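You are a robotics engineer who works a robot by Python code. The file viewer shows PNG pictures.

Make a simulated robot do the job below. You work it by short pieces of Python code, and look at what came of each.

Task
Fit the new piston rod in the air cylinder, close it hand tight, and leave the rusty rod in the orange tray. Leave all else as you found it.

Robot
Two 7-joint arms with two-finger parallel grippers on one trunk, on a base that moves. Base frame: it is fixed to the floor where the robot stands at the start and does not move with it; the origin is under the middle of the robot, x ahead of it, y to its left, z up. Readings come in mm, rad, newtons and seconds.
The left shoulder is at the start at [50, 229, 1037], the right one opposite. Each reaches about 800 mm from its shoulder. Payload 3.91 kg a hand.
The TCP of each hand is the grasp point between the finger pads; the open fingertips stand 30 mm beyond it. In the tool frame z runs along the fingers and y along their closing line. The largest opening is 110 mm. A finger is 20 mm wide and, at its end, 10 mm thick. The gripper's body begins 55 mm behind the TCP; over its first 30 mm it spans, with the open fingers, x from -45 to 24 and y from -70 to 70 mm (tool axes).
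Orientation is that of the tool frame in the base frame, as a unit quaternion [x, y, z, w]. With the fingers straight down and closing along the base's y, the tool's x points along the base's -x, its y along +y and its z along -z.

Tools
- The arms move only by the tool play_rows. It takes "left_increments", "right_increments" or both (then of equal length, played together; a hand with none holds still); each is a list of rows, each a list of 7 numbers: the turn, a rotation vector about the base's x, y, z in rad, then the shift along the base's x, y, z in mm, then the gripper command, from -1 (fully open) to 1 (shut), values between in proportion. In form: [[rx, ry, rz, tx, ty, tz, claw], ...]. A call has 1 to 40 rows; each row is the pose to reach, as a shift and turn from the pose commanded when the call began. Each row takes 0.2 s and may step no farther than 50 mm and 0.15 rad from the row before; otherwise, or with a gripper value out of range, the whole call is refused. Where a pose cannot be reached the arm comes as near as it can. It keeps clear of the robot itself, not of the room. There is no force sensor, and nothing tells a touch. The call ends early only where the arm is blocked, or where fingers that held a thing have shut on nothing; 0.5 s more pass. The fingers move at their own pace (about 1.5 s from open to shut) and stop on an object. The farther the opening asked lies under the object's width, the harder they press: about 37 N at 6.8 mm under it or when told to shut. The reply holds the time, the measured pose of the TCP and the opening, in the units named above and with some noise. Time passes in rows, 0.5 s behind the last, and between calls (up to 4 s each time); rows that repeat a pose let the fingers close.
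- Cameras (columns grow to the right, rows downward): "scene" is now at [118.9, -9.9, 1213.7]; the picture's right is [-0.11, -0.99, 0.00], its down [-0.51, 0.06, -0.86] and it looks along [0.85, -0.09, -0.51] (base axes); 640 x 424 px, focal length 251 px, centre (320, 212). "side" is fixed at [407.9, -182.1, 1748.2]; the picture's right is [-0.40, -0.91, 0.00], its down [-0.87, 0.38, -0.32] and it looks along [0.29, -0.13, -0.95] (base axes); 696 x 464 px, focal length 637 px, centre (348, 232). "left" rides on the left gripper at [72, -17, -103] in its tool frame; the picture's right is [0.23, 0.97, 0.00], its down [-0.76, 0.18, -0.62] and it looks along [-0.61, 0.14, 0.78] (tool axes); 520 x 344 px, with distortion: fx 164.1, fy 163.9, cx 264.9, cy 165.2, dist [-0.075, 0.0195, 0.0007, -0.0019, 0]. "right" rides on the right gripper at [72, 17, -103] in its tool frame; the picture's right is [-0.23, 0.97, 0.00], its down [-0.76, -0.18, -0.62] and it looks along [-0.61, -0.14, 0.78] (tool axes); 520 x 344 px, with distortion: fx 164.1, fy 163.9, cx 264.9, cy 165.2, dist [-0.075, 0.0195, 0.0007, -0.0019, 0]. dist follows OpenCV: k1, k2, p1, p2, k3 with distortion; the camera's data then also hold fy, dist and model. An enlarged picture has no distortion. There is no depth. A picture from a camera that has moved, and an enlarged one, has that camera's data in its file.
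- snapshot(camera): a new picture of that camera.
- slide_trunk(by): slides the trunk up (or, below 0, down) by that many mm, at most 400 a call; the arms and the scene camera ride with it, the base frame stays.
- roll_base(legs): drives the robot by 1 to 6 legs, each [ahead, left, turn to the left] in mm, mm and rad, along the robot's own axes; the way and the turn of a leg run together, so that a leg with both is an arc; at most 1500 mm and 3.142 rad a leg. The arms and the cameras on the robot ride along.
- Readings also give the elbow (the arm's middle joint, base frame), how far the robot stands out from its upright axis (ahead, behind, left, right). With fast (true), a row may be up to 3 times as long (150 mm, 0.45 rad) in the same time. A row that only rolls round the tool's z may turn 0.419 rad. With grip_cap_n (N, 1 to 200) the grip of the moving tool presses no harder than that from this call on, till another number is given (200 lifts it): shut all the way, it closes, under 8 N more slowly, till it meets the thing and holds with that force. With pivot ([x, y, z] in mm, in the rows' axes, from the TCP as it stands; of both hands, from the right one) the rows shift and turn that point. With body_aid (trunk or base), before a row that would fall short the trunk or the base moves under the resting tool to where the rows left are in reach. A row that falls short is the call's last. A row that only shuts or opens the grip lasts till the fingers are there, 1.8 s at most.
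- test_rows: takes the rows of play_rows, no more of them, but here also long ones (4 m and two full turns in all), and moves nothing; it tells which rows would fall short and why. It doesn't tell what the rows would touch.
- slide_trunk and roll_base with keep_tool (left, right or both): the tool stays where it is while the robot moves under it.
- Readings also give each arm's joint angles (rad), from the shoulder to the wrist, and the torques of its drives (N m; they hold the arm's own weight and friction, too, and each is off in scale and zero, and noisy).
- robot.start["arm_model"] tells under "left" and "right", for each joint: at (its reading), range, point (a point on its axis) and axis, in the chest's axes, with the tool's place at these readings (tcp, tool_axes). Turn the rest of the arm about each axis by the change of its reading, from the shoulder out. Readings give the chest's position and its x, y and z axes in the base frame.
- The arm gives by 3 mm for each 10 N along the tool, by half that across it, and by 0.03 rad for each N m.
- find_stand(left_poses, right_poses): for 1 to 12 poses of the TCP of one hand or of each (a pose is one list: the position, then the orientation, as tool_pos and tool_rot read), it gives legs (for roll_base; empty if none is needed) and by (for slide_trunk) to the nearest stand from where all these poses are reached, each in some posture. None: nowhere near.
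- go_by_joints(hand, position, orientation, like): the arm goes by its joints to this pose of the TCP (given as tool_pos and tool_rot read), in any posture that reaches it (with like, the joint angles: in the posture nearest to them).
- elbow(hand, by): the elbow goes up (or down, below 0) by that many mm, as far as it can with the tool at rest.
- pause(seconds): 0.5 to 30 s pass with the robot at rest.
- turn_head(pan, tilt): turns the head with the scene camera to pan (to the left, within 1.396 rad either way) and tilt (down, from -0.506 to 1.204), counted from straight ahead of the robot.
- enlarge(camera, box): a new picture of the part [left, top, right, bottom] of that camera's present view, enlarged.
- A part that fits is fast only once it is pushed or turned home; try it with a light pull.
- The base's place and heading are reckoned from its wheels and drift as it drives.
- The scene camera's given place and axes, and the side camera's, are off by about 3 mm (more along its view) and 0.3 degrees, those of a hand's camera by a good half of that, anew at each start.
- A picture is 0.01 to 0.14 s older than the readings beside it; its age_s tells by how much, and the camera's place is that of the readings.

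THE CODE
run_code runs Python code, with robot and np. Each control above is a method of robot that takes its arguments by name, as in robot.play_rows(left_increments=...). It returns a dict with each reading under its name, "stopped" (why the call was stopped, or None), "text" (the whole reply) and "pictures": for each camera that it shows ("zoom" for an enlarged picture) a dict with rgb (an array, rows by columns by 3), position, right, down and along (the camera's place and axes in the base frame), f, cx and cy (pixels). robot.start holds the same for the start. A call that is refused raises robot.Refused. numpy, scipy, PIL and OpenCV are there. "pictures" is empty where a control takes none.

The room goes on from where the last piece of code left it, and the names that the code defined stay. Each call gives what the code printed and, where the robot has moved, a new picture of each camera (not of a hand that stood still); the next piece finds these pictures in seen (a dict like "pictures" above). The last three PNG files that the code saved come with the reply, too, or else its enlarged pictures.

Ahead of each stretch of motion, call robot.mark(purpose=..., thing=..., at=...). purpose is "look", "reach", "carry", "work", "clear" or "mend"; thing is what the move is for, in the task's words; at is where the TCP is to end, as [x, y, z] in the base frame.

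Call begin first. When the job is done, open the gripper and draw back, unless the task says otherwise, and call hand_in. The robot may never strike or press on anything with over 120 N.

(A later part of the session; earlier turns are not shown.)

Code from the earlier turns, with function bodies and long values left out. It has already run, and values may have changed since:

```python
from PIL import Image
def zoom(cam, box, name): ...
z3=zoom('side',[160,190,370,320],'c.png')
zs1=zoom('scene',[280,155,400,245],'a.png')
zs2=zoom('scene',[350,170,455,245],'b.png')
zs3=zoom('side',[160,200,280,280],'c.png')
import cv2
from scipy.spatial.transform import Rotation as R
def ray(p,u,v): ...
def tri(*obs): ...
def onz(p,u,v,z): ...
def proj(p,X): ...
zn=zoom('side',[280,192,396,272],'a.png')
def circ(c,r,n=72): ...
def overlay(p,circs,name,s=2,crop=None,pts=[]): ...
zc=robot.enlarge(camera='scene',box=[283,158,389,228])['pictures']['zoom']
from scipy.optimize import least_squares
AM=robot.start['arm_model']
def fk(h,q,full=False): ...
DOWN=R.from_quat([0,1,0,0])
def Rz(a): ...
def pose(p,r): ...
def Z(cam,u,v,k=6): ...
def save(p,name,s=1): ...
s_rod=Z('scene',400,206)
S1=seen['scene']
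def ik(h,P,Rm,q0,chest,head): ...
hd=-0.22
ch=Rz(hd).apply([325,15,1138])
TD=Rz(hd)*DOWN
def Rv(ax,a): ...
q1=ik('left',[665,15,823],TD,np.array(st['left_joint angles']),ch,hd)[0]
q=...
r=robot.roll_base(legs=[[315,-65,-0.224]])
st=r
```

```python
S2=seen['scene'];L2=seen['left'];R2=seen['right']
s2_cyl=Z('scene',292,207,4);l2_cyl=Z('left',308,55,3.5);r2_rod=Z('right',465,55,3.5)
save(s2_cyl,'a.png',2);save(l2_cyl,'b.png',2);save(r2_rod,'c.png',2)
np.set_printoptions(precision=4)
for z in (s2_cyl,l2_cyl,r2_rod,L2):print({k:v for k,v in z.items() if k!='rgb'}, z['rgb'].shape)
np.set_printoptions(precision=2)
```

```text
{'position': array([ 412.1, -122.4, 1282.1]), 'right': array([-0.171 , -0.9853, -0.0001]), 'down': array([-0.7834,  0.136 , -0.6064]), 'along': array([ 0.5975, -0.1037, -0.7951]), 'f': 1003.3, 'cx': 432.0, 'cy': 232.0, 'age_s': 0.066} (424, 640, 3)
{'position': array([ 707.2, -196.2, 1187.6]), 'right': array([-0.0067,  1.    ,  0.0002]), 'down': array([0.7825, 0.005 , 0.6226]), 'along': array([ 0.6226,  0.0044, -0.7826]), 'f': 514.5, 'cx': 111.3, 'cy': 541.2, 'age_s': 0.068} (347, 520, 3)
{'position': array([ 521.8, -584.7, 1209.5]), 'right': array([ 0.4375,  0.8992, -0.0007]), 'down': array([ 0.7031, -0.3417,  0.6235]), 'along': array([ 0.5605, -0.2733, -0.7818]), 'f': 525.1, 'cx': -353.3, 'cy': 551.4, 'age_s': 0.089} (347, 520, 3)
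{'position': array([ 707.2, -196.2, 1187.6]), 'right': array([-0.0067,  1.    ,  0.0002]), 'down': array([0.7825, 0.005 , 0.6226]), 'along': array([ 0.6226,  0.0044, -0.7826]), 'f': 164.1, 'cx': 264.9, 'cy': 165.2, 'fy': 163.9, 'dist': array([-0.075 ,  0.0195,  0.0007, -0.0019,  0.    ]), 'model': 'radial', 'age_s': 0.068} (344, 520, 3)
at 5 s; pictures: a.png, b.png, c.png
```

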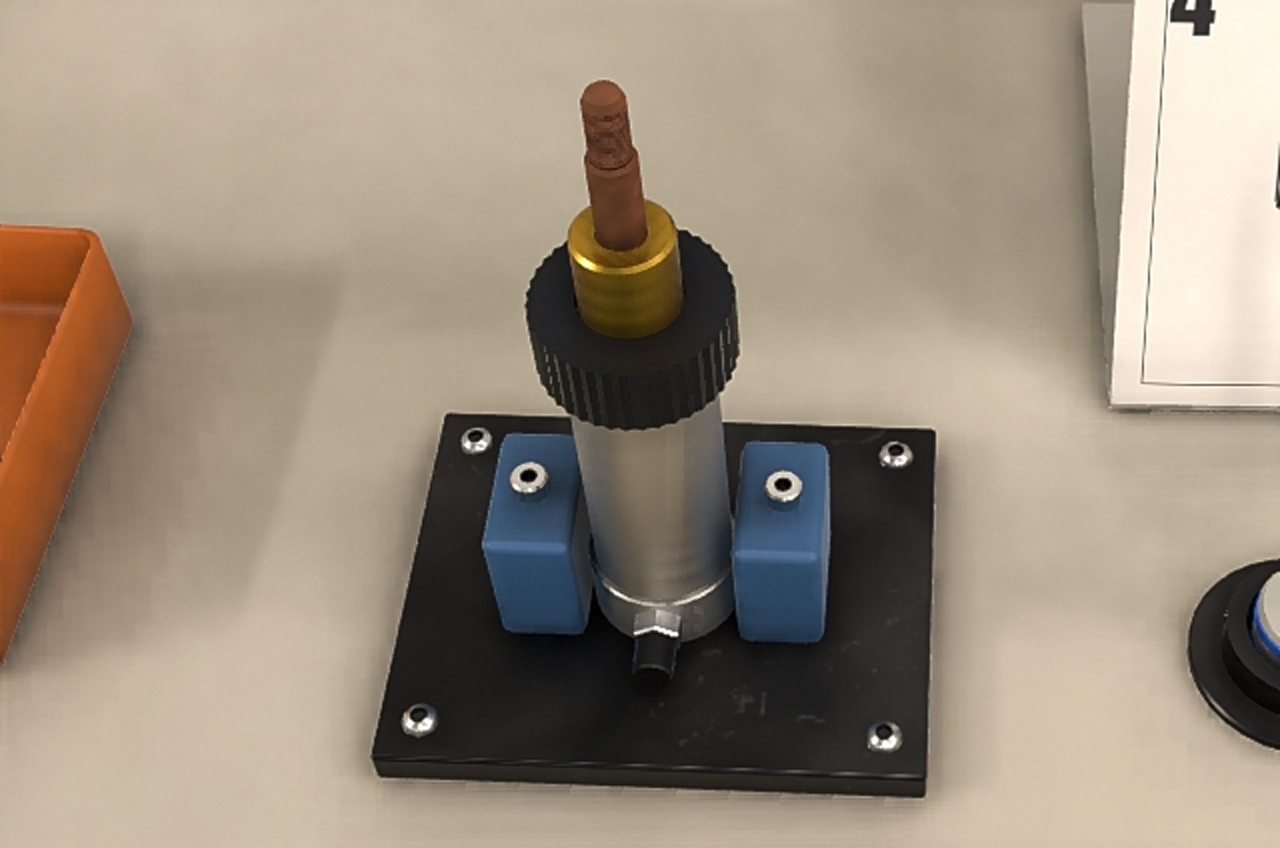

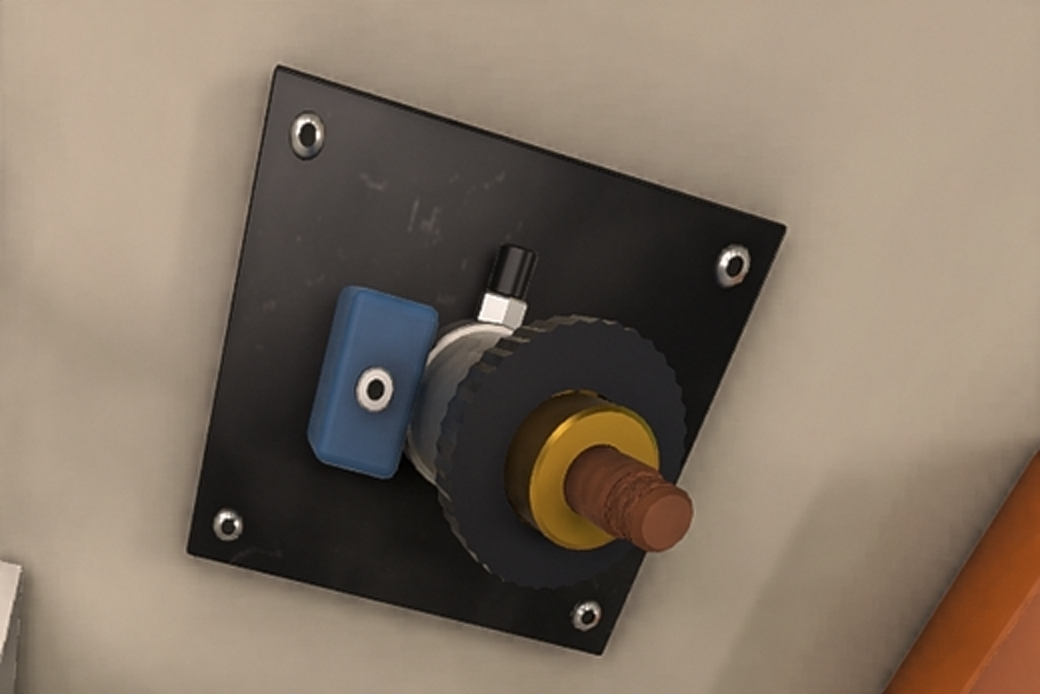

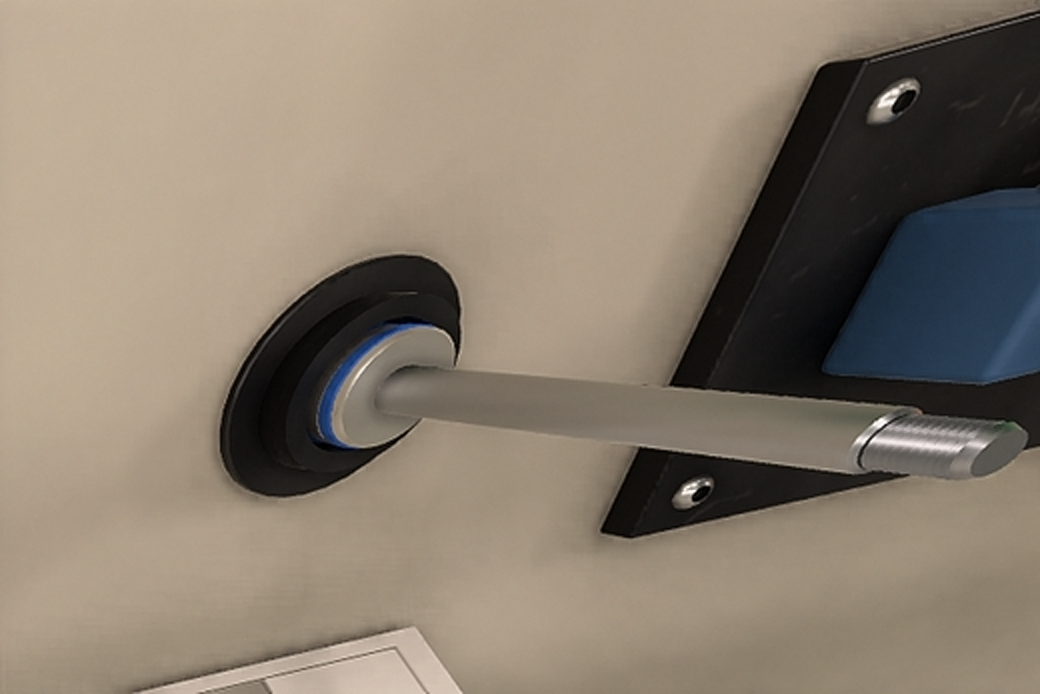

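```python
def h2(u,v):return ((u+.5)/2-.5,(v+.5)/2-.5)
obs={
'top':[(s2_cyl,*h2(603,95)),(l2_cyl,*h2(666,522))],
'bush':[(s2_cyl,*h2(623,232)),(l2_cyl,*h2(598,479))],
'FR':[(s2_cyl,*h2(885,733)),(l2_cyl,*h2(308,134)),(r2_rod,*h2(903,101))],
'BR':[(s2_cyl,*h2(896,451)),(l2_cyl,*h2(228,526)),(r2_rod,*h2(699,492))],
'FL':[(s2_cyl,*h2(418,716)),(l2_cyl,*h2(736,266))],
'BL':[(s2_cyl,*h2(475,436)),(l2_cyl,*h2(588,617))],
'blue':[(s2_cyl,*h2(783,484)),(l2_cyl,*h2(375,390))]}
for k,o in obs.items():print(k,tri(*o), tri(*o[1:]) if len(o)>2 else '')
l2_rod=Z('left',198,30,5);s2_rod=Z('scene',380,214,5)
save(l2_rod,'a.png',2);save(s2_rod,'b.png',2)
```

```text
top (array([ 740.75, -121.27,  989.17]), [1.49, 1.49]) 
bush (array([ 740.21, -121.36,  947.7 ]), [1.63, 1.63]) 
FR (array([ 679.72, -173.48,  811.45]), [3.46, 0.15, 3.54]) (array([ 681.04, -174.17,  814.75]), [1.32, 1.32])
BR (array([ 774.21, -194.01,  810.55]), [3.5, 0.04, 3.47]) (array([ 774.86, -194.6 ,  813.88]), [1.31, 1.31])
FL (array([706.15, -48.75, 806.66]), [1.38, 1.38]) 
BL (array([802.18, -69.3 , 805.14]), [1.3, 1.3]) 
blue (array([ 733.5 , -155.28,  851.14]), [0.72, 0.72])
at 5 s; pictures: a.png, b.png
```

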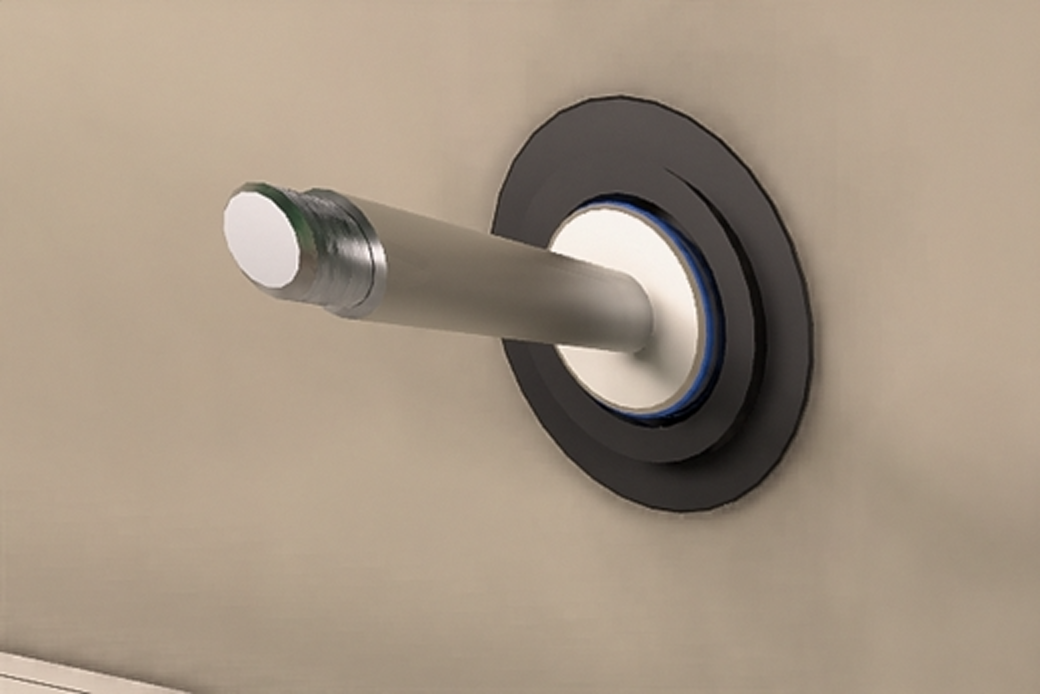

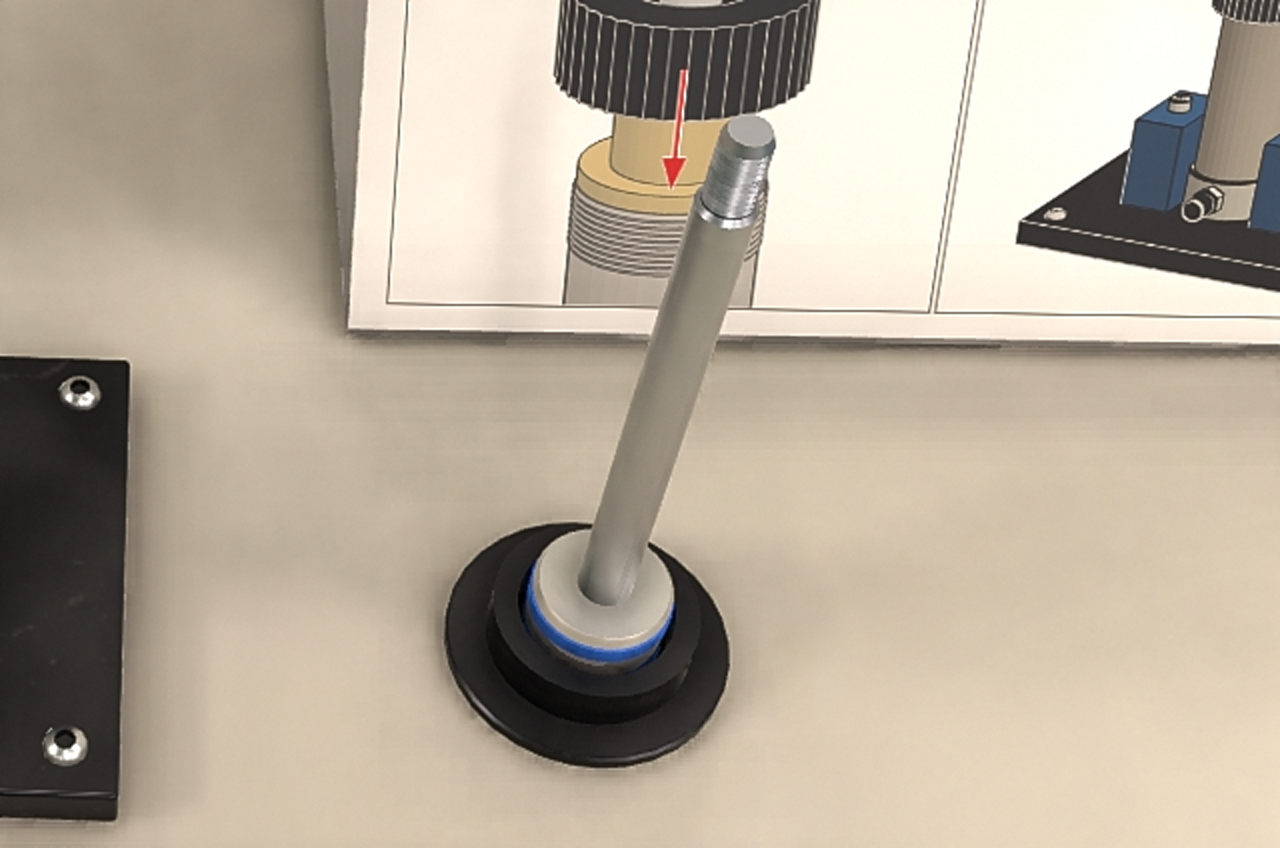

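```python
from scipy.spatial.transform import Slerp
from scipy.interpolate import PchipInterpolator
print('new top',tri((l2_rod,*h2(262,240)),(s2_rod,*h2(749,131))),'piston',tri((l2_rod,*h2(623,309)),(s2_rod,*h2(606,584))))
C={'p':np.array([781.5,-195.1,1083.9]),'r':Rz(-0.222)*DOWN,'yaw':-0.222,'w':110.}
def claw(w):return float(np.clip(1-w/55.,-1,1))
def mkrows(seq):
    rows=[];prev=np.zeros(3)
    for P,Rm,w in seq:
        rv=(Rm*C['r'].inv()).as_rotvec();n=np.linalg.norm(rv)
        if n>1e-9:
            c=[rv+2*np.pi*k*rv/n for k in (-1,0,1)];rv=min(c,key=lambda x:np.linalg.norm(x-prev))
        prev=rv
        rows.append([float(x) for x in rv]+[float(x) for x in np.array(P)-C['p']]+[claw(w)])
    return rows
LOG=[]
def show(r):
    P=np.array(r['left_tool_pos']);Rm=R.from_quat(r['left_tool_rot'])
    print('t',r['time'],'stop',r['stopped'],'pos',P,'err',P-C['p'],'rerr',np.round((Rm*C['r'].inv()).as_rotvec()*1000),'w',r['left_grip_width'])
    print('  q',r['left_joint angles'],'tau',r['left_joint torques'],'chest',r['chest position'])
def play(seq,**kw):
    global st
    r=robot.play_rows(left_increments=mkrows(seq),**kw)
    if r['stopped']:print('STOPPED',r['text'])
    else: C['p']=np.array(seq[-1][0],float);C['r']=seq[-1][1];C['w']=seq[-1][2]
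    st=r;show(r);LOG.append((dict(C),{k:v for k,v in r.items() if k!='pictures'}))
    return r
def test(seq):
    t=robot.test_rows(left_increments=mkrows(seq));print(t['text'][:600]);return t
def ease(n):
    s=np.arange(1,n+1)/n;return 0.5*(s+(3*s**2-2*s**3))
def bez(pts,s):
    pts=[np.array(p,float) for p in pts]
    while len(pts)>1:pts=[a*(1-s)+b*s for a,b in zip(pts[:-1],pts[1:])]
    return pts[0]
def D(yaw):return Rz(yaw)*DOWN
y0,y1=-0.222,-1.30
seq=[(bez([C['p'],[745,-130,1085],[740.3,-120.5,1070],[740.3,-120.5,990]],s),D(y0+(y1-y0)*s),110+(72-110)*s) for s in ease(10)]
for a in seq:print(a[0],a[2])
test(seq)
print(ik('left',[740.3,-120.5,938],D(y1),np.array(st['left_joint angles']),np.array(st['chest position']),-0.222))
```

```text
new top (array([ 691.89, -298.11,  960.94]), [0.78, 0.78]) piston (array([ 691.46, -297.92,  816.3 ]), [0.07, 0.07])
[ 774.88 -183.27 1083.9 ] 107.568
[ 766.96 -169.11 1083.11] 104.224
[ 759.13 -155.02 1080.7 ] 100.196
[ 752.37 -142.8  1075.71] 95.712
[ 747.21 -133.39 1067.36] 91.0
[ 743.73 -126.98 1055.27] 86.288
[ 741.7  -123.19 1039.78] 81.804
[ 740.72 -121.32 1022.15] 77.776
[ 740.36 -120.63 1004.57] 74.432
[ 740.3 -120.5  990. ] 72.0
every row is in reach
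(array([ 1.57,  0.52, -1.6 ,  1.84, -1.58,  1.54, -2.89]), np.float64(0.0006221074537464187), array([ 713.29,  178.75, 1137.66]))
at 5 s; pictures: scene, side
```

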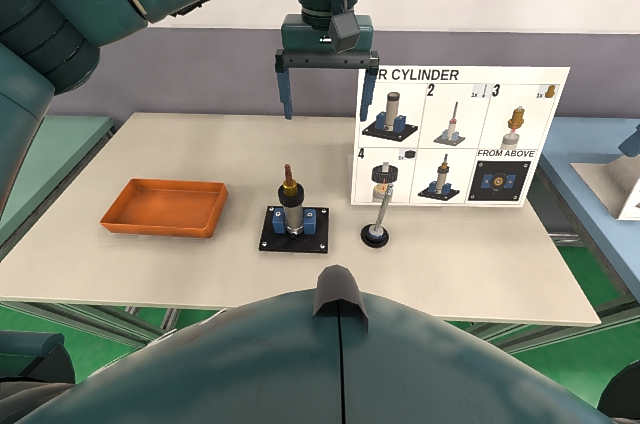

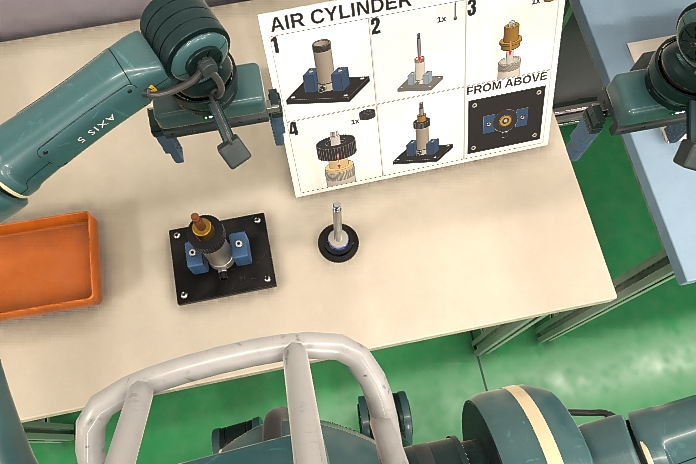

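```python
y1=-1.26
seq=[(bez([C['p'],[745,-130,1085],[740.3,-120.5,1070],[740.3,-120.5,972]],s),D(y0+(y1-y0)*s),110+(72-110)*s) for s in ease(11)]
robot.mark(purpose='reach',thing='ring nut of the air cylinder',at=[740.3,-120.5,938])
r=play(seq);C['yaw']=y1
u,v=proj(r['pictures']['left'],[740.3,-120.5,950]) if 'left' in r['pictures'] else (265,130)
l3=Z('left',u,v,2.2);save(l3,'a.png',2)
s3=Z('scene',290,180,5);save(s3,'b.png',2)
```

```text
t 8.2 stop None pos [ 741.6 -121.1  972.5] err [ 1.3 -0.6  0.5] rerr [-2.  1.  0.] w 71.6
  q [1.567, 0.51, -1.487, 1.829, -1.552, 1.651, -2.857] tau [16.62, 1.95, 4.33, 1.5, -0.02, 0.12, -0.07] chest [311.8, -104.5, 1137.5]
at 8 s; pictures: scene, left, side, a.png, b.png
```

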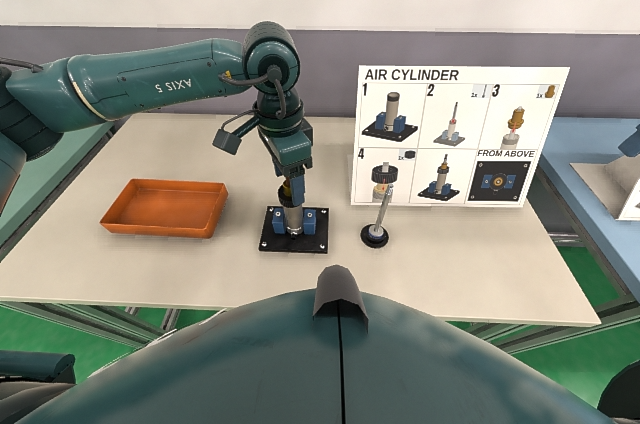

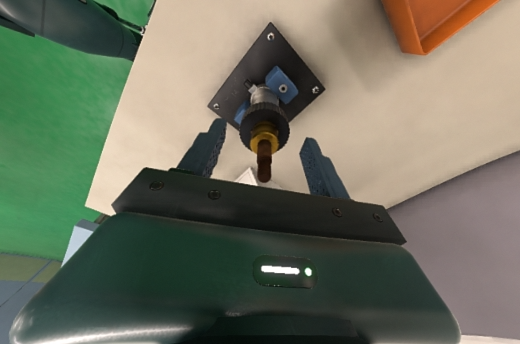

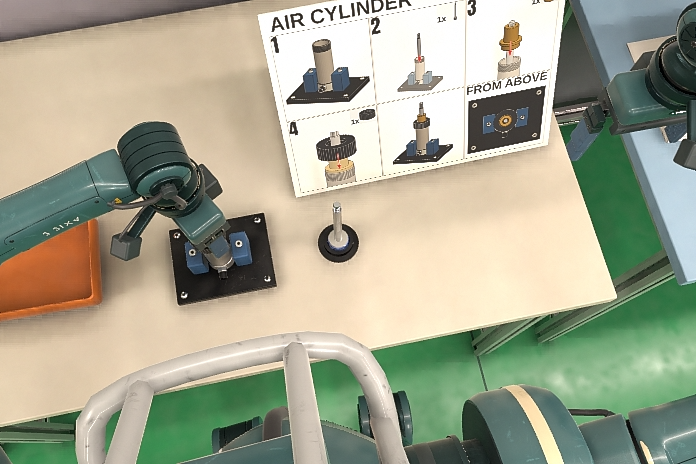

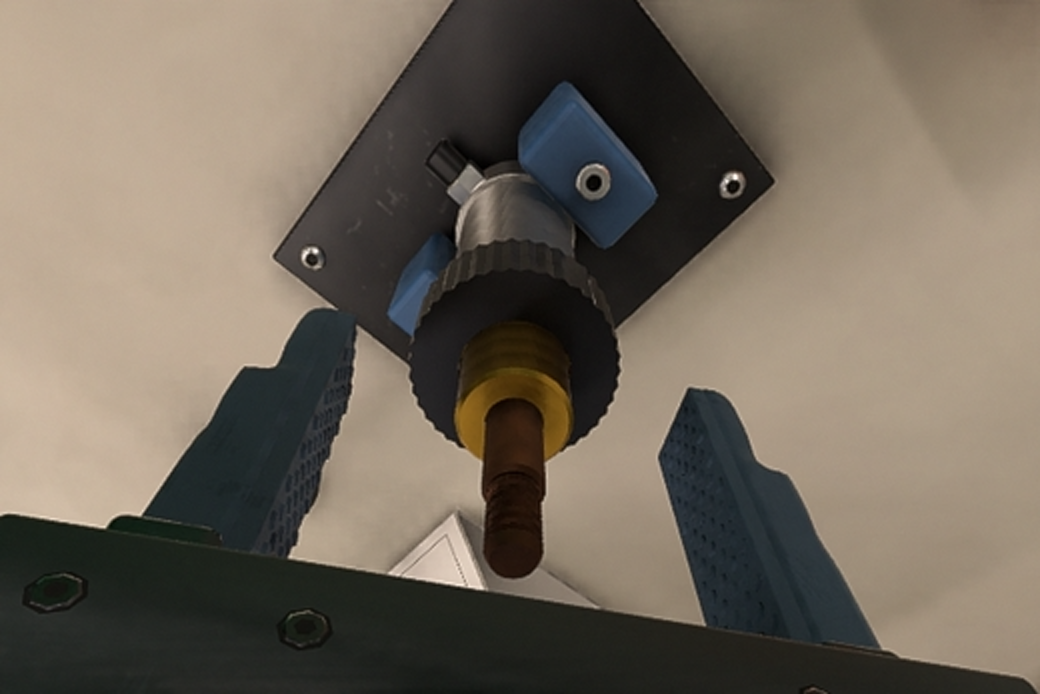

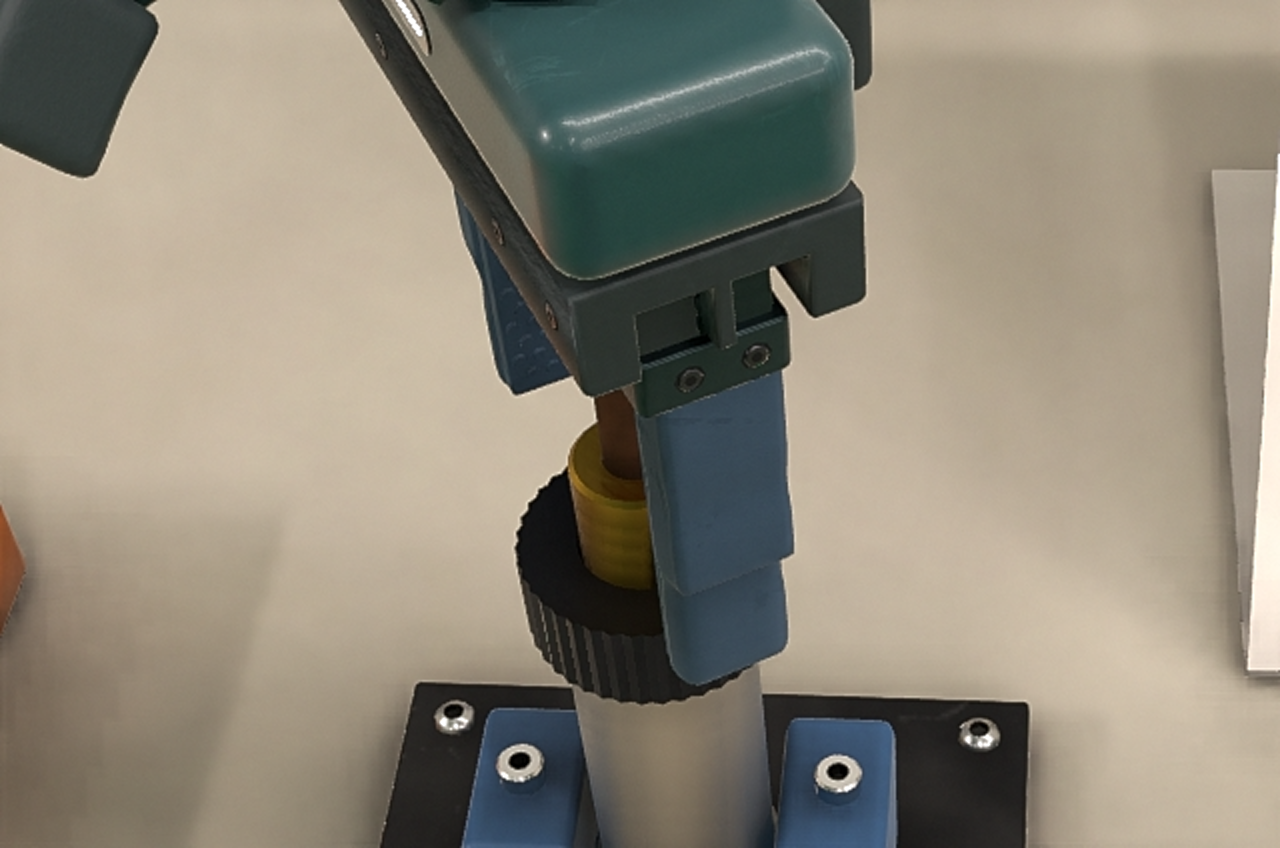

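```python
for i in range(4):
    t=robot.snapshot(camera='left');print([k for k in t.keys()] if i==0 else '',t.get('left_tool_pos'),t.get('left_tool_rot'),t['pictures']['left']['position'],np.round(t['pictures']['left']['along']*1e4),t.get('time'))
def toolpts(pts,P=None,Rm=None):
    P=np.array(st['left_tool_pos']) if P is None else P;Rm=R.from_quat(st['left_tool_rot']) if Rm is None else Rm
    return P+Rm.apply(np.array(pts,float))
def gam(p,g=0.6):
    q=dict(p);q['rgb']=(255*(p['rgb']/255.)**g).astype(np.uint8);return q
w=71.6/2
l3b=Z('left',264,145,4)
fp=toolpts([[x,y,z] for x in(-10,10) for y in(-w,w) for z in (30,0)])
cx,cy=740.3,-120.5
overlay(gam(l3b),[((cx,cy,989),4),((cx,cy,947.7),12.0),((cx,cy,924.5),25),((cx,cy,905),25)],'a.png',s=3,pts=fp)
Rm=R.from_quat(st['left_tool_rot'])
print(Rm.inv().apply(l3['position']-np.array(st['left_tool_pos'])),[np.round(Rm.inv().apply(l3[k]),4).tolist() for k in('right','down','along')])
```

```text
['stopped', 'text', 'taken', 'pictures'] None None [ 702.   -57.1 1076.3] [ 3192. -5352. -7821.] None
 None None [ 702.   -57.1 1076.3] [ 3192. -5352. -7821.] None
 None None [ 702.   -57.1 1076.3] [ 3192. -5352. -7821.] None
 None None [ 702.   -57.1 1076.3] [ 3192. -5352. -7821.] None
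[  72.93  -18.28 -103.86] [[0.2279, 0.9736, 0.0007], [-0.762, 0.1788, -0.6225], [-0.6063, 0.1414, 0.7826]]
at 8 s; pictures: a.png
```

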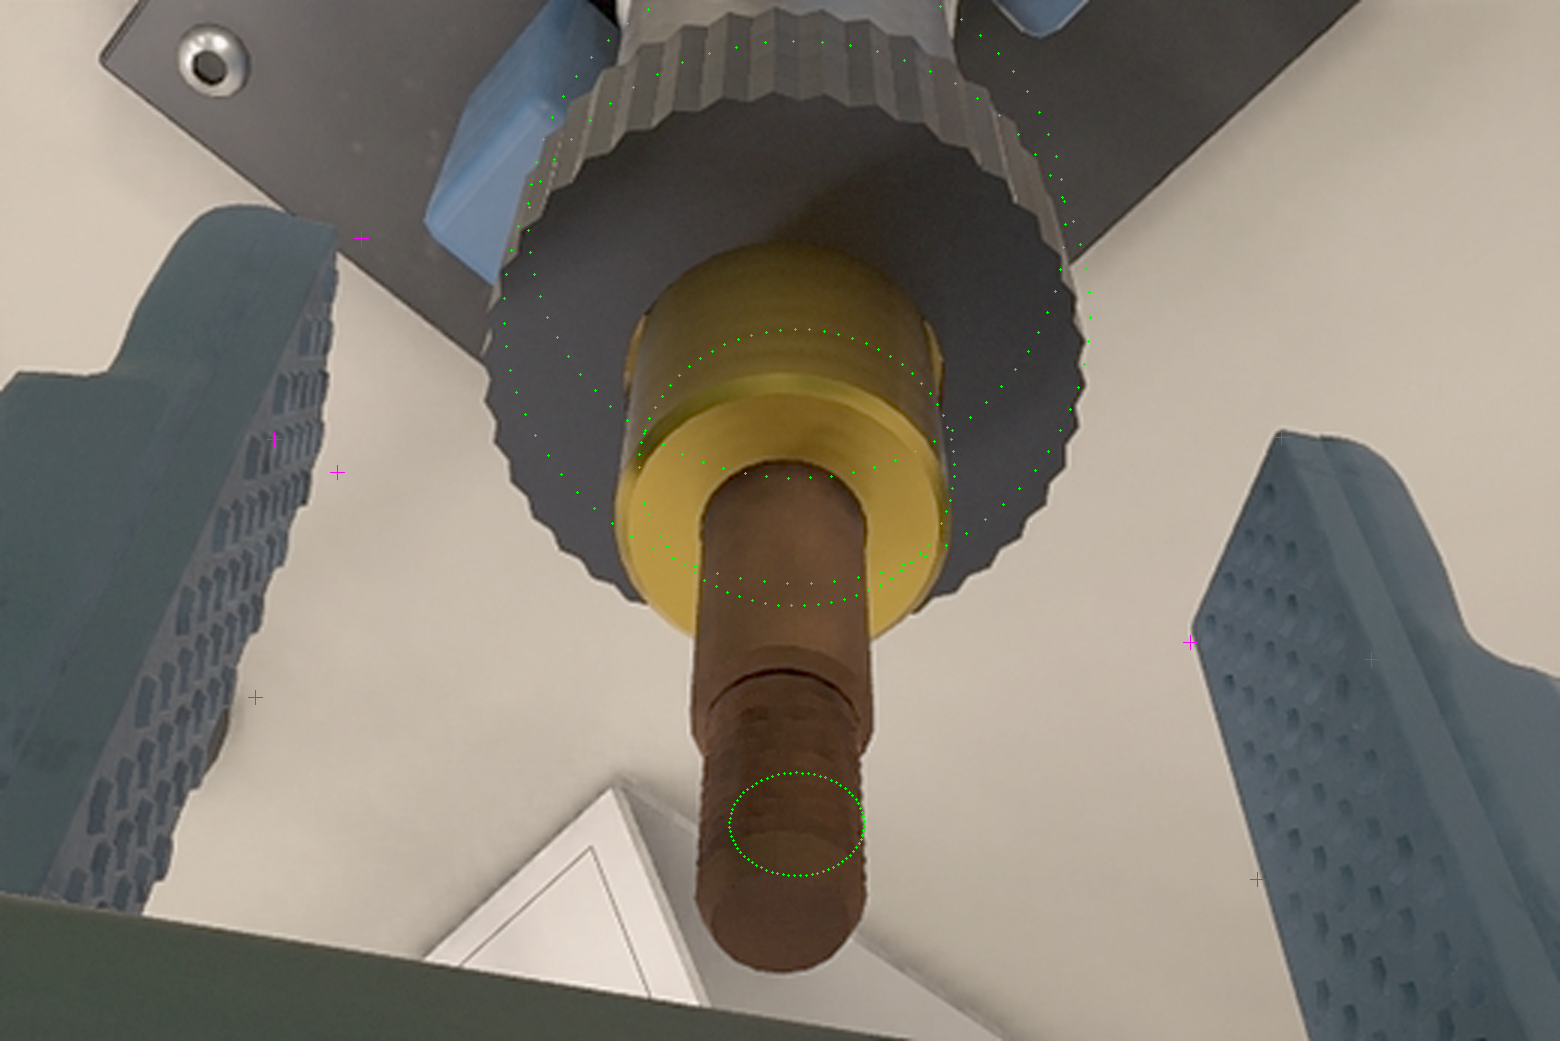

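```python
from scipy import ndimage as ni
LM={'FR':[679,-175,807],'BR':[774.5,-196,807],'FL':[706.5,-51,807],'BL':[802,-71.5,807],'bR':[733.5,-157,852],'bL':[748,-89,852]}
def hole(p,u,v,rad):
    g=cv2.GaussianBlur(p['rgb'].astype(np.float32).mean(2),(0,0),0.7)
    u0,v0=int(round(u)),int(round(v));rr=int(rad)
    x0,y0_=max(u0-rr,0),max(v0-rr,0)
    sub=g[y0_:v0+rr+1,x0:u0+rr+1]
    sub=cv2.resize(sub,None,fx=4,fy=4,interpolation=cv2.INTER_CUBIC)
    su,sv=int((u-x0+.5)*4),int((v-y0_+.5)*4)
    th=sub[sv,su]+28
    lab,n=ni.label(sub<th);m=lab==lab[sv,su]
    yy,xx=np.nonzero(m)
    return (xx.mean()+.5)/4-.5+x0,(yy.mean()+.5)/4-.5+y0_,m.sum()/16
l3c=Z('left',270,70,3.2);save(gam(l3c),'a.png',2)
picks={'s2':(s2_cyl,{'FR':(885,733),'BR':(896,451),'FL':(418,716),'BL':(475,436),'bR':(783,484),'bL':(528,476)}),
'l2':(l2_cyl,{'FR':(308,134),'BR':(228,526),'FL':(736,266),'BL':(588,617),'bR':(375,390)}),
'l3':(l3,{'FR':(312,259),'BL':(733,186),'bL':(594,182)})}
OB=[]
for nm,(p,d) in picks.items():
    for k,uv in d.items():
        u,v=h2(*uv);a=hole(p,u,v,12);print(nm,k,np.array([u,v]),np.array(a))
        OB.append((nm[0],p,k,a[:2]))
```

```text
s2 FR [442.25 366.25] [441.9  364.73 456.69]
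s2 BR [447.75 225.25] [447.53 224.45  28.12]
s2 FL [208.75 357.75] [209.1  356.92 467.12]
s2 BL [237.25 217.75] [237.26 217.41  25.88]
s2 bR [391.25 241.75] [391.05 241.74  25.19]
s2 bL [263.75 237.75] [263.78 237.45  24.31]
l2 FR [153.75  66.75] [153.51  67.46  65.62]
l2 BR [113.75 262.75] [113.55 263.35  36.88]
l2 FL [367.75 132.75] [367.05 133.01  54.62]
l2 BL [293.75 308.25] [293.7  308.45  31.25]
l2 bR [187.25 194.75] [187.42 194.5   53.19]
l3 FR [155.75 129.25] [155.58 129.5   22.56]
l3 BL [366.25  92.75] [366.16  93.12  25.5 ]
l3 bL [296.75  90.75] [296.42  91.06  40.25]
at 8 s; pictures: a.png
```

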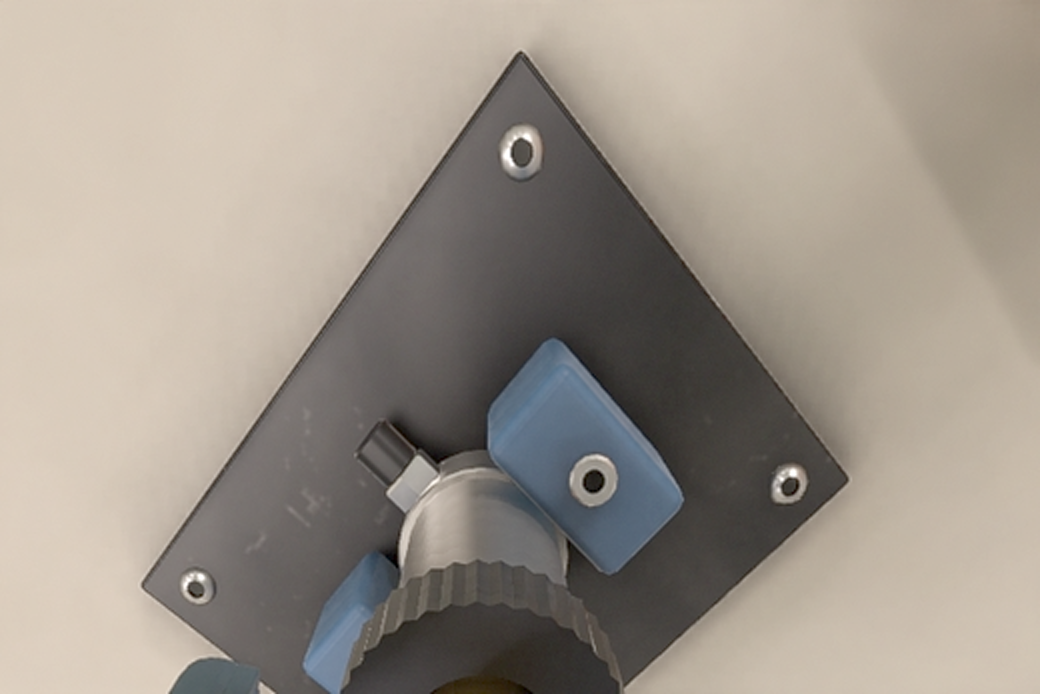

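```python
def h3(u,v):return ((u+.5)/3-.5,(v+.5)/3-.5)
OB=[o for o in OB if not(o[0]=='s' and o[2] in('FR','FL'))]
OB+=[('s',s2_cyl,'FR',(442.1,365.7)),('s',s2_cyl,'FL',(208.75,357.2)),('l',l3c,'FL',h2(521,151)),
 ('s',s2_cyl,'top',h2(603,94)),('l',l2_cyl,'top',h2(666,522)),('l',l3b,'top',h3(782,914)),
 ('s',s2_cyl,'bush',h2(623,232)),('l',l2_cyl,'bush',h2(598,479)),
 ('l',l2_rod,'ntop',h2(262,240)),('s',s2_rod,'ntop',h2(749,131)),('l',l2_rod,'npis',h2(623,309)),('s',s2_rod,'npis',h2(606,584)),
 ('d',zs3,'top',(201,92)),('d',zs3,'bush',(241.5,155)),('d',z3,'BR',(323,116)),('d',z3,'FR',(356,311)),('d',z3,'FL',(79.5,364)),('d',z3,'BL',(54.5,166)),('d',zs3,'bR',(456,252)),('d',zs3,'bL',(187,303)),('d',zn,'ntop',(341,71)),('d',zn,'npis',(349.5,268)),
 ('o',zs1,'top',(300,35)),('o',zs1,'bush',(297.5,106)),('o',zs1,'BR',(390,278)),('o',zs1,'FR',(393,362)),('o',zs1,'FL',(181,350)),('o',zs1,'bR',(349,254)),('o',zs2,'ntop',(337.5,38)),('o',zs2,'npis',(289.5,303))]
EO=[('l',l3b,'bushr',h3(*a)) for a in [(783,391),(628,528),(939,528),(680,424),(887,424),(660,603),(908,601)]]
EO+=[('l',l3b,'nutr',h3(*a)) for a in [(776,91),(824,93),(730,96),(485,358),(486,402),(1085,341),(1085,386),(1077,299),(558,549),(1022,536),(1035,211),(551,189)]]
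EO+=[('l',l2_cyl,'nutr',h2(*a)) for a in [(686,424),(676,380),(648,339),(609,321),(449,470),(463,402),(533,586),(474,550)]]
names=['cx','cy','phi','a','b','zs','bd','zb','ztop','zbush','znut','rbush','rnut','nx','ny','nzt','nzp']
x0=np.array([741,-122,-0.22,48.7,63.7,807,34,852,990,949,926,11.5,25,692,-298,962,818.])
def corr(p,c):
    A=np.array([p['right'],p['down'],p['along']],float).T
    U,_,Vt=np.linalg.svd(A);A=U@Vt
    q=dict(p);q['position']=np.array(p['position'])+A@c[:3]
    B=A@R.from_rotvec(np.array(c[3:6])/1000).as_matrix()
    q['right'],q['down'],q['along']=B.T;return q
def lm(m,k):
    c=np.array([m['cx'],m['cy'],0]);ex=np.array([np.cos(m['phi']),np.sin(m['phi']),0]);ey=np.array([-ex[1],ex[0],0]);ez=np.array([0,0,1.])
    if k in('FR','BR','FL','BL'):return c+ex*m['a']*(1 if k[0]=='B' else -1)+ey*m['b']*(1 if k[1]=='L' else -1)+ez*m['zs']
    if k in('bR','bL'):return c+ey*m['bd']*(1 if k[1]=='L' else -1)+ez*m['zb']
    if k=='top':return c+ez*m['ztop']
    if k=='bush':return c+ez*m['zbush']
    return np.array([m['nx'],m['ny'],m['nzt' if k=='ntop' else 'nzp']])
CAMS='lsdo';SIG={'l':[1.2,1.2,2,2.8,2.8,2.8],'s':[3,3,4,5,5,5],'d':[6,6,6,7,7,7],'o':[6,5,6,7,7,7]}
def unpack(x):return dict(zip(names,x[:len(names)])),{c:x[len(names)+6*i:len(names)+6*i+6] for i,c in enumerate(CAMS)}
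def res(x):
    m,cc=unpack(x);out=[]
    for c,p,k,uv in OB:
        o,d=ray(corr(p,cc[c]),*uv);e=lm(m,k)-o;dist=e@d;e=e-d*dist
        out+=list(e/(0.12+dist*0.0005))
    for c,p,k,uv in EO:
        X=onz(corr(p,cc[c]),*uv,m['z'+k[:-1]]);out.append((np.hypot(X[0]-m['cx'],X[1]-m['cy'])-m['r'+k[:-1]])/0.35)
    for c in CAMS:out+=list(cc[c]/np.array(SIG[c]))
    return np.array(out)
def BA():
    global M,CC,xs
    s=least_squares(res,np.r_[x0,np.zeros(24)],loss='soft_l1',f_scale=2);xs=s.x
    M,CC=unpack(s.x);sd=np.sqrt(np.diag(np.linalg.inv(s.jac.T@s.jac)))
    print({k:(round(float(v),2),round(float(e),2)) for (k,v),e in zip(M.items(),sd)});print(CC,sd[len(names):len(names)+6]);print('rms',np.sqrt(np.mean(s.fun**2)),np.abs(s.fun).max())
BA()
cx,cy=M['cx'],M['cy']
overlay(gam(corr(l3b,CC['l'])),[((cx,cy,M['ztop']),4),((cx,cy,M['zbush']),M['rbush']),((cx,cy,M['znut']),M['rnut']),((cx,cy,M['znut']-20),25)],'a.png',s=3,pts=toolpts([[x,y,30] for x in(-10,10) for y in(-w,w)],C['p']+[0,0,.7],C['r']))
```

```text
{'cx': (740.02, 0.32), 'cy': (-121.99, 0.27), 'phi': (-0.21, 0.0), 'a': (48.07, 0.19), 'b': (62.99, 0.23), 'zs': (813.72, 1.81), 'bd': (33.98, 0.18), 'zb': (858.59, 1.73), 'ztop': (994.79, 1.46), 'zbush': (953.09, 1.52), 'znut': (931.01, 1.58), 'rbush': (11.47, 0.14), 'rnut': (24.91, 0.13), 'nx': (691.92, 0.62), 'ny': (-295.55, 0.73), 'nzt': (967.08, 1.59), 'nzp': (824.09, 1.9)}
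{'l': array([-0.24, -0.47,  0.4 ,  0.18,  1.24,  1.18]), 's': array([-0.94, -2.83, -1.26,  2.64,  0.07, -0.38]), 'd': array([ 1.95, -2.96,  2.31,  1.77,  1.73, -1.21]), 'o': array([ 1.34, -3.76,  3.19,  5.4 ,  1.59,  1.49])} [0.43 0.94 1.18 1.09 1.56 1.81]
rms 0.5124547388090247 3.623439721133031
at 8 s; pictures: a.png
```

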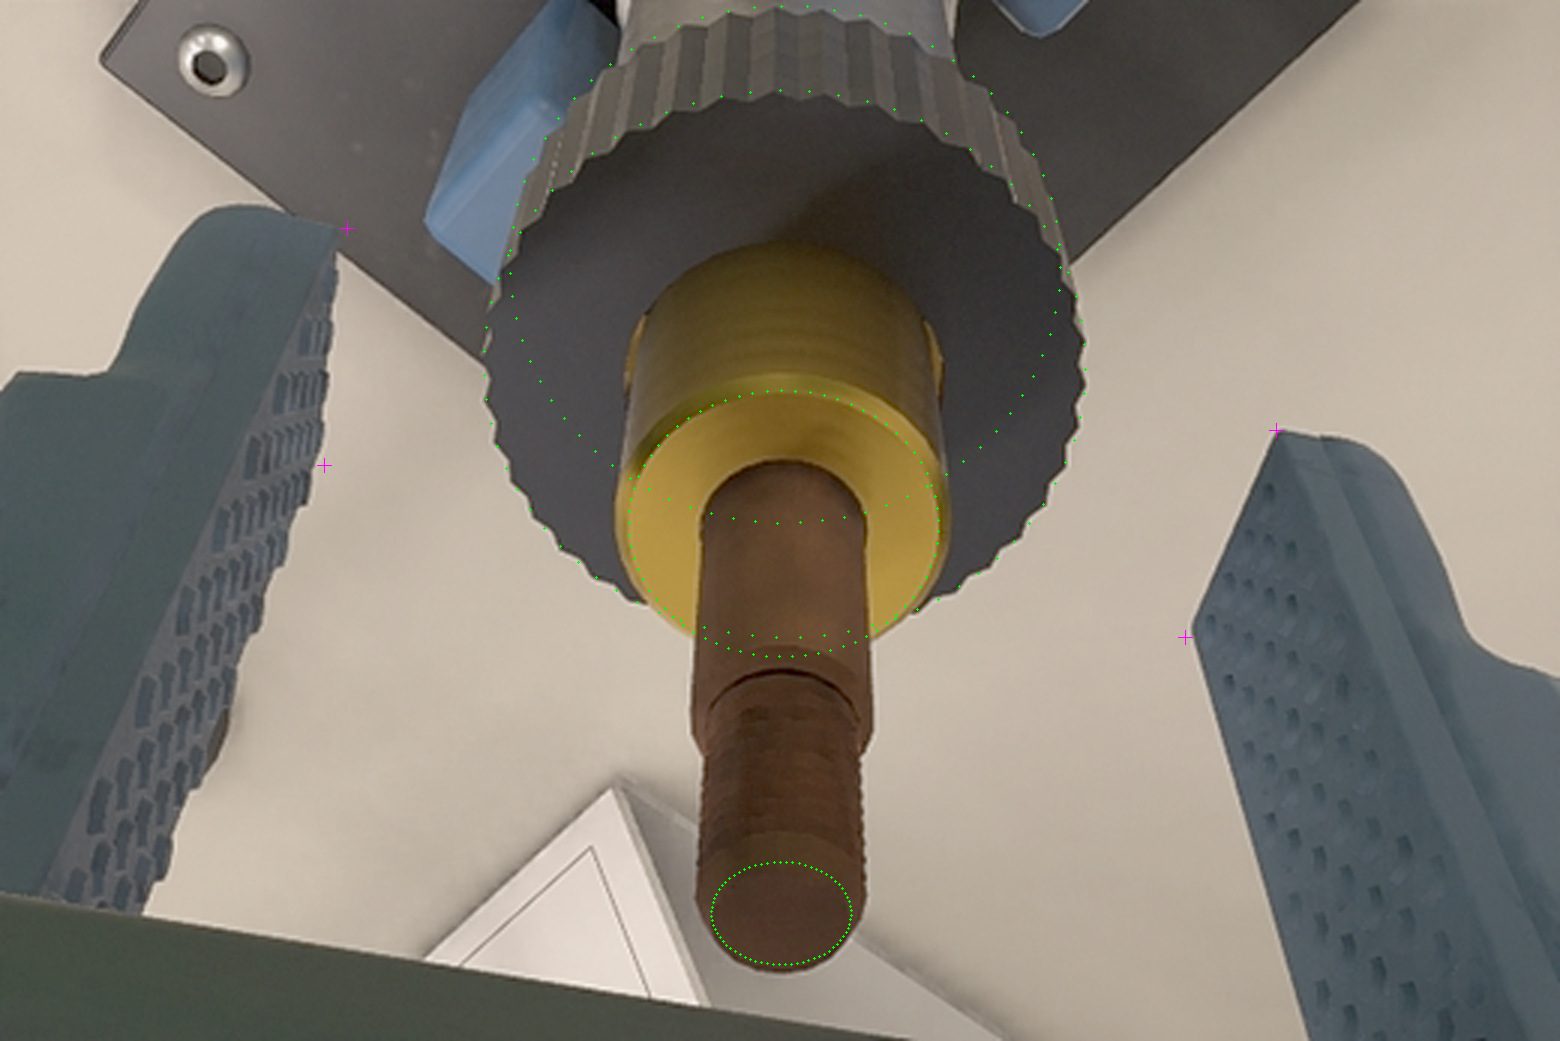

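```python
AX=np.array([740.0,-122.0])
def P3(xy,z):return np.array([xy[0],xy[1],z],float)
def line(P,n,yaw=None,w=None):
    P0=C['p'].copy();ya=C['yaw'];yb=ya if yaw is None else yaw;wa=C['w'];wb=wa if w is None else w
    return [(P0+(np.array(P)-P0)*s,D(ya+(yb-ya)*s),wa+(wb-wa)*s) for s in ease(n)]
robot.mark(purpose='reach',thing='ring nut of the air cylinder',at=[740,-122,943.5])
g=P3(AX,943.5)
r=play(line(g,4,w=64)+[(g,D(C['yaw']),0)])
l4=Z('left',264,160,3);save(gam(l4),'a.png',2)
robot.mark(purpose='work',thing='unscrew the ring nut',at=[740,-122,944])
r=play(line(P3(AX,943.8),10,yaw=C['yaw']+1.1))
if not r['stopped']:C['yaw']+=1.1
l5=Z('left',264,160,3);save(gam(l5),'b.png',2)
```

```text
t 10.4 stop None pos [ 740.7 -123.4  944.4] err [ 0.7 -1.4  0.9] rerr [-3. -0.  3.] w 49.0
  q [1.518, 0.508, -1.52, 1.831, -1.607, 1.606, -2.854] tau [15.86, 1.47, 4.29, 1.63, 0.11, 0.08, -0.15] chest [311.8, -104.5, 1137.5]
t 12.8 stop None pos [ 741.  -123.1  944.7] err [ 1.  -1.1  0.9] rerr [ 0.  0. -0.] w 49.0
  q [1.534, 0.508, -1.531, 1.831, -1.597, 1.6, -1.756] tau [15.68, 1.55, 4.24, 1.78, -0.06, -0.06, -0.06] chest [309.2, -103.1, 1133.4]
at 13 s; pictures: scene, left, side, a.png, b.png
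```

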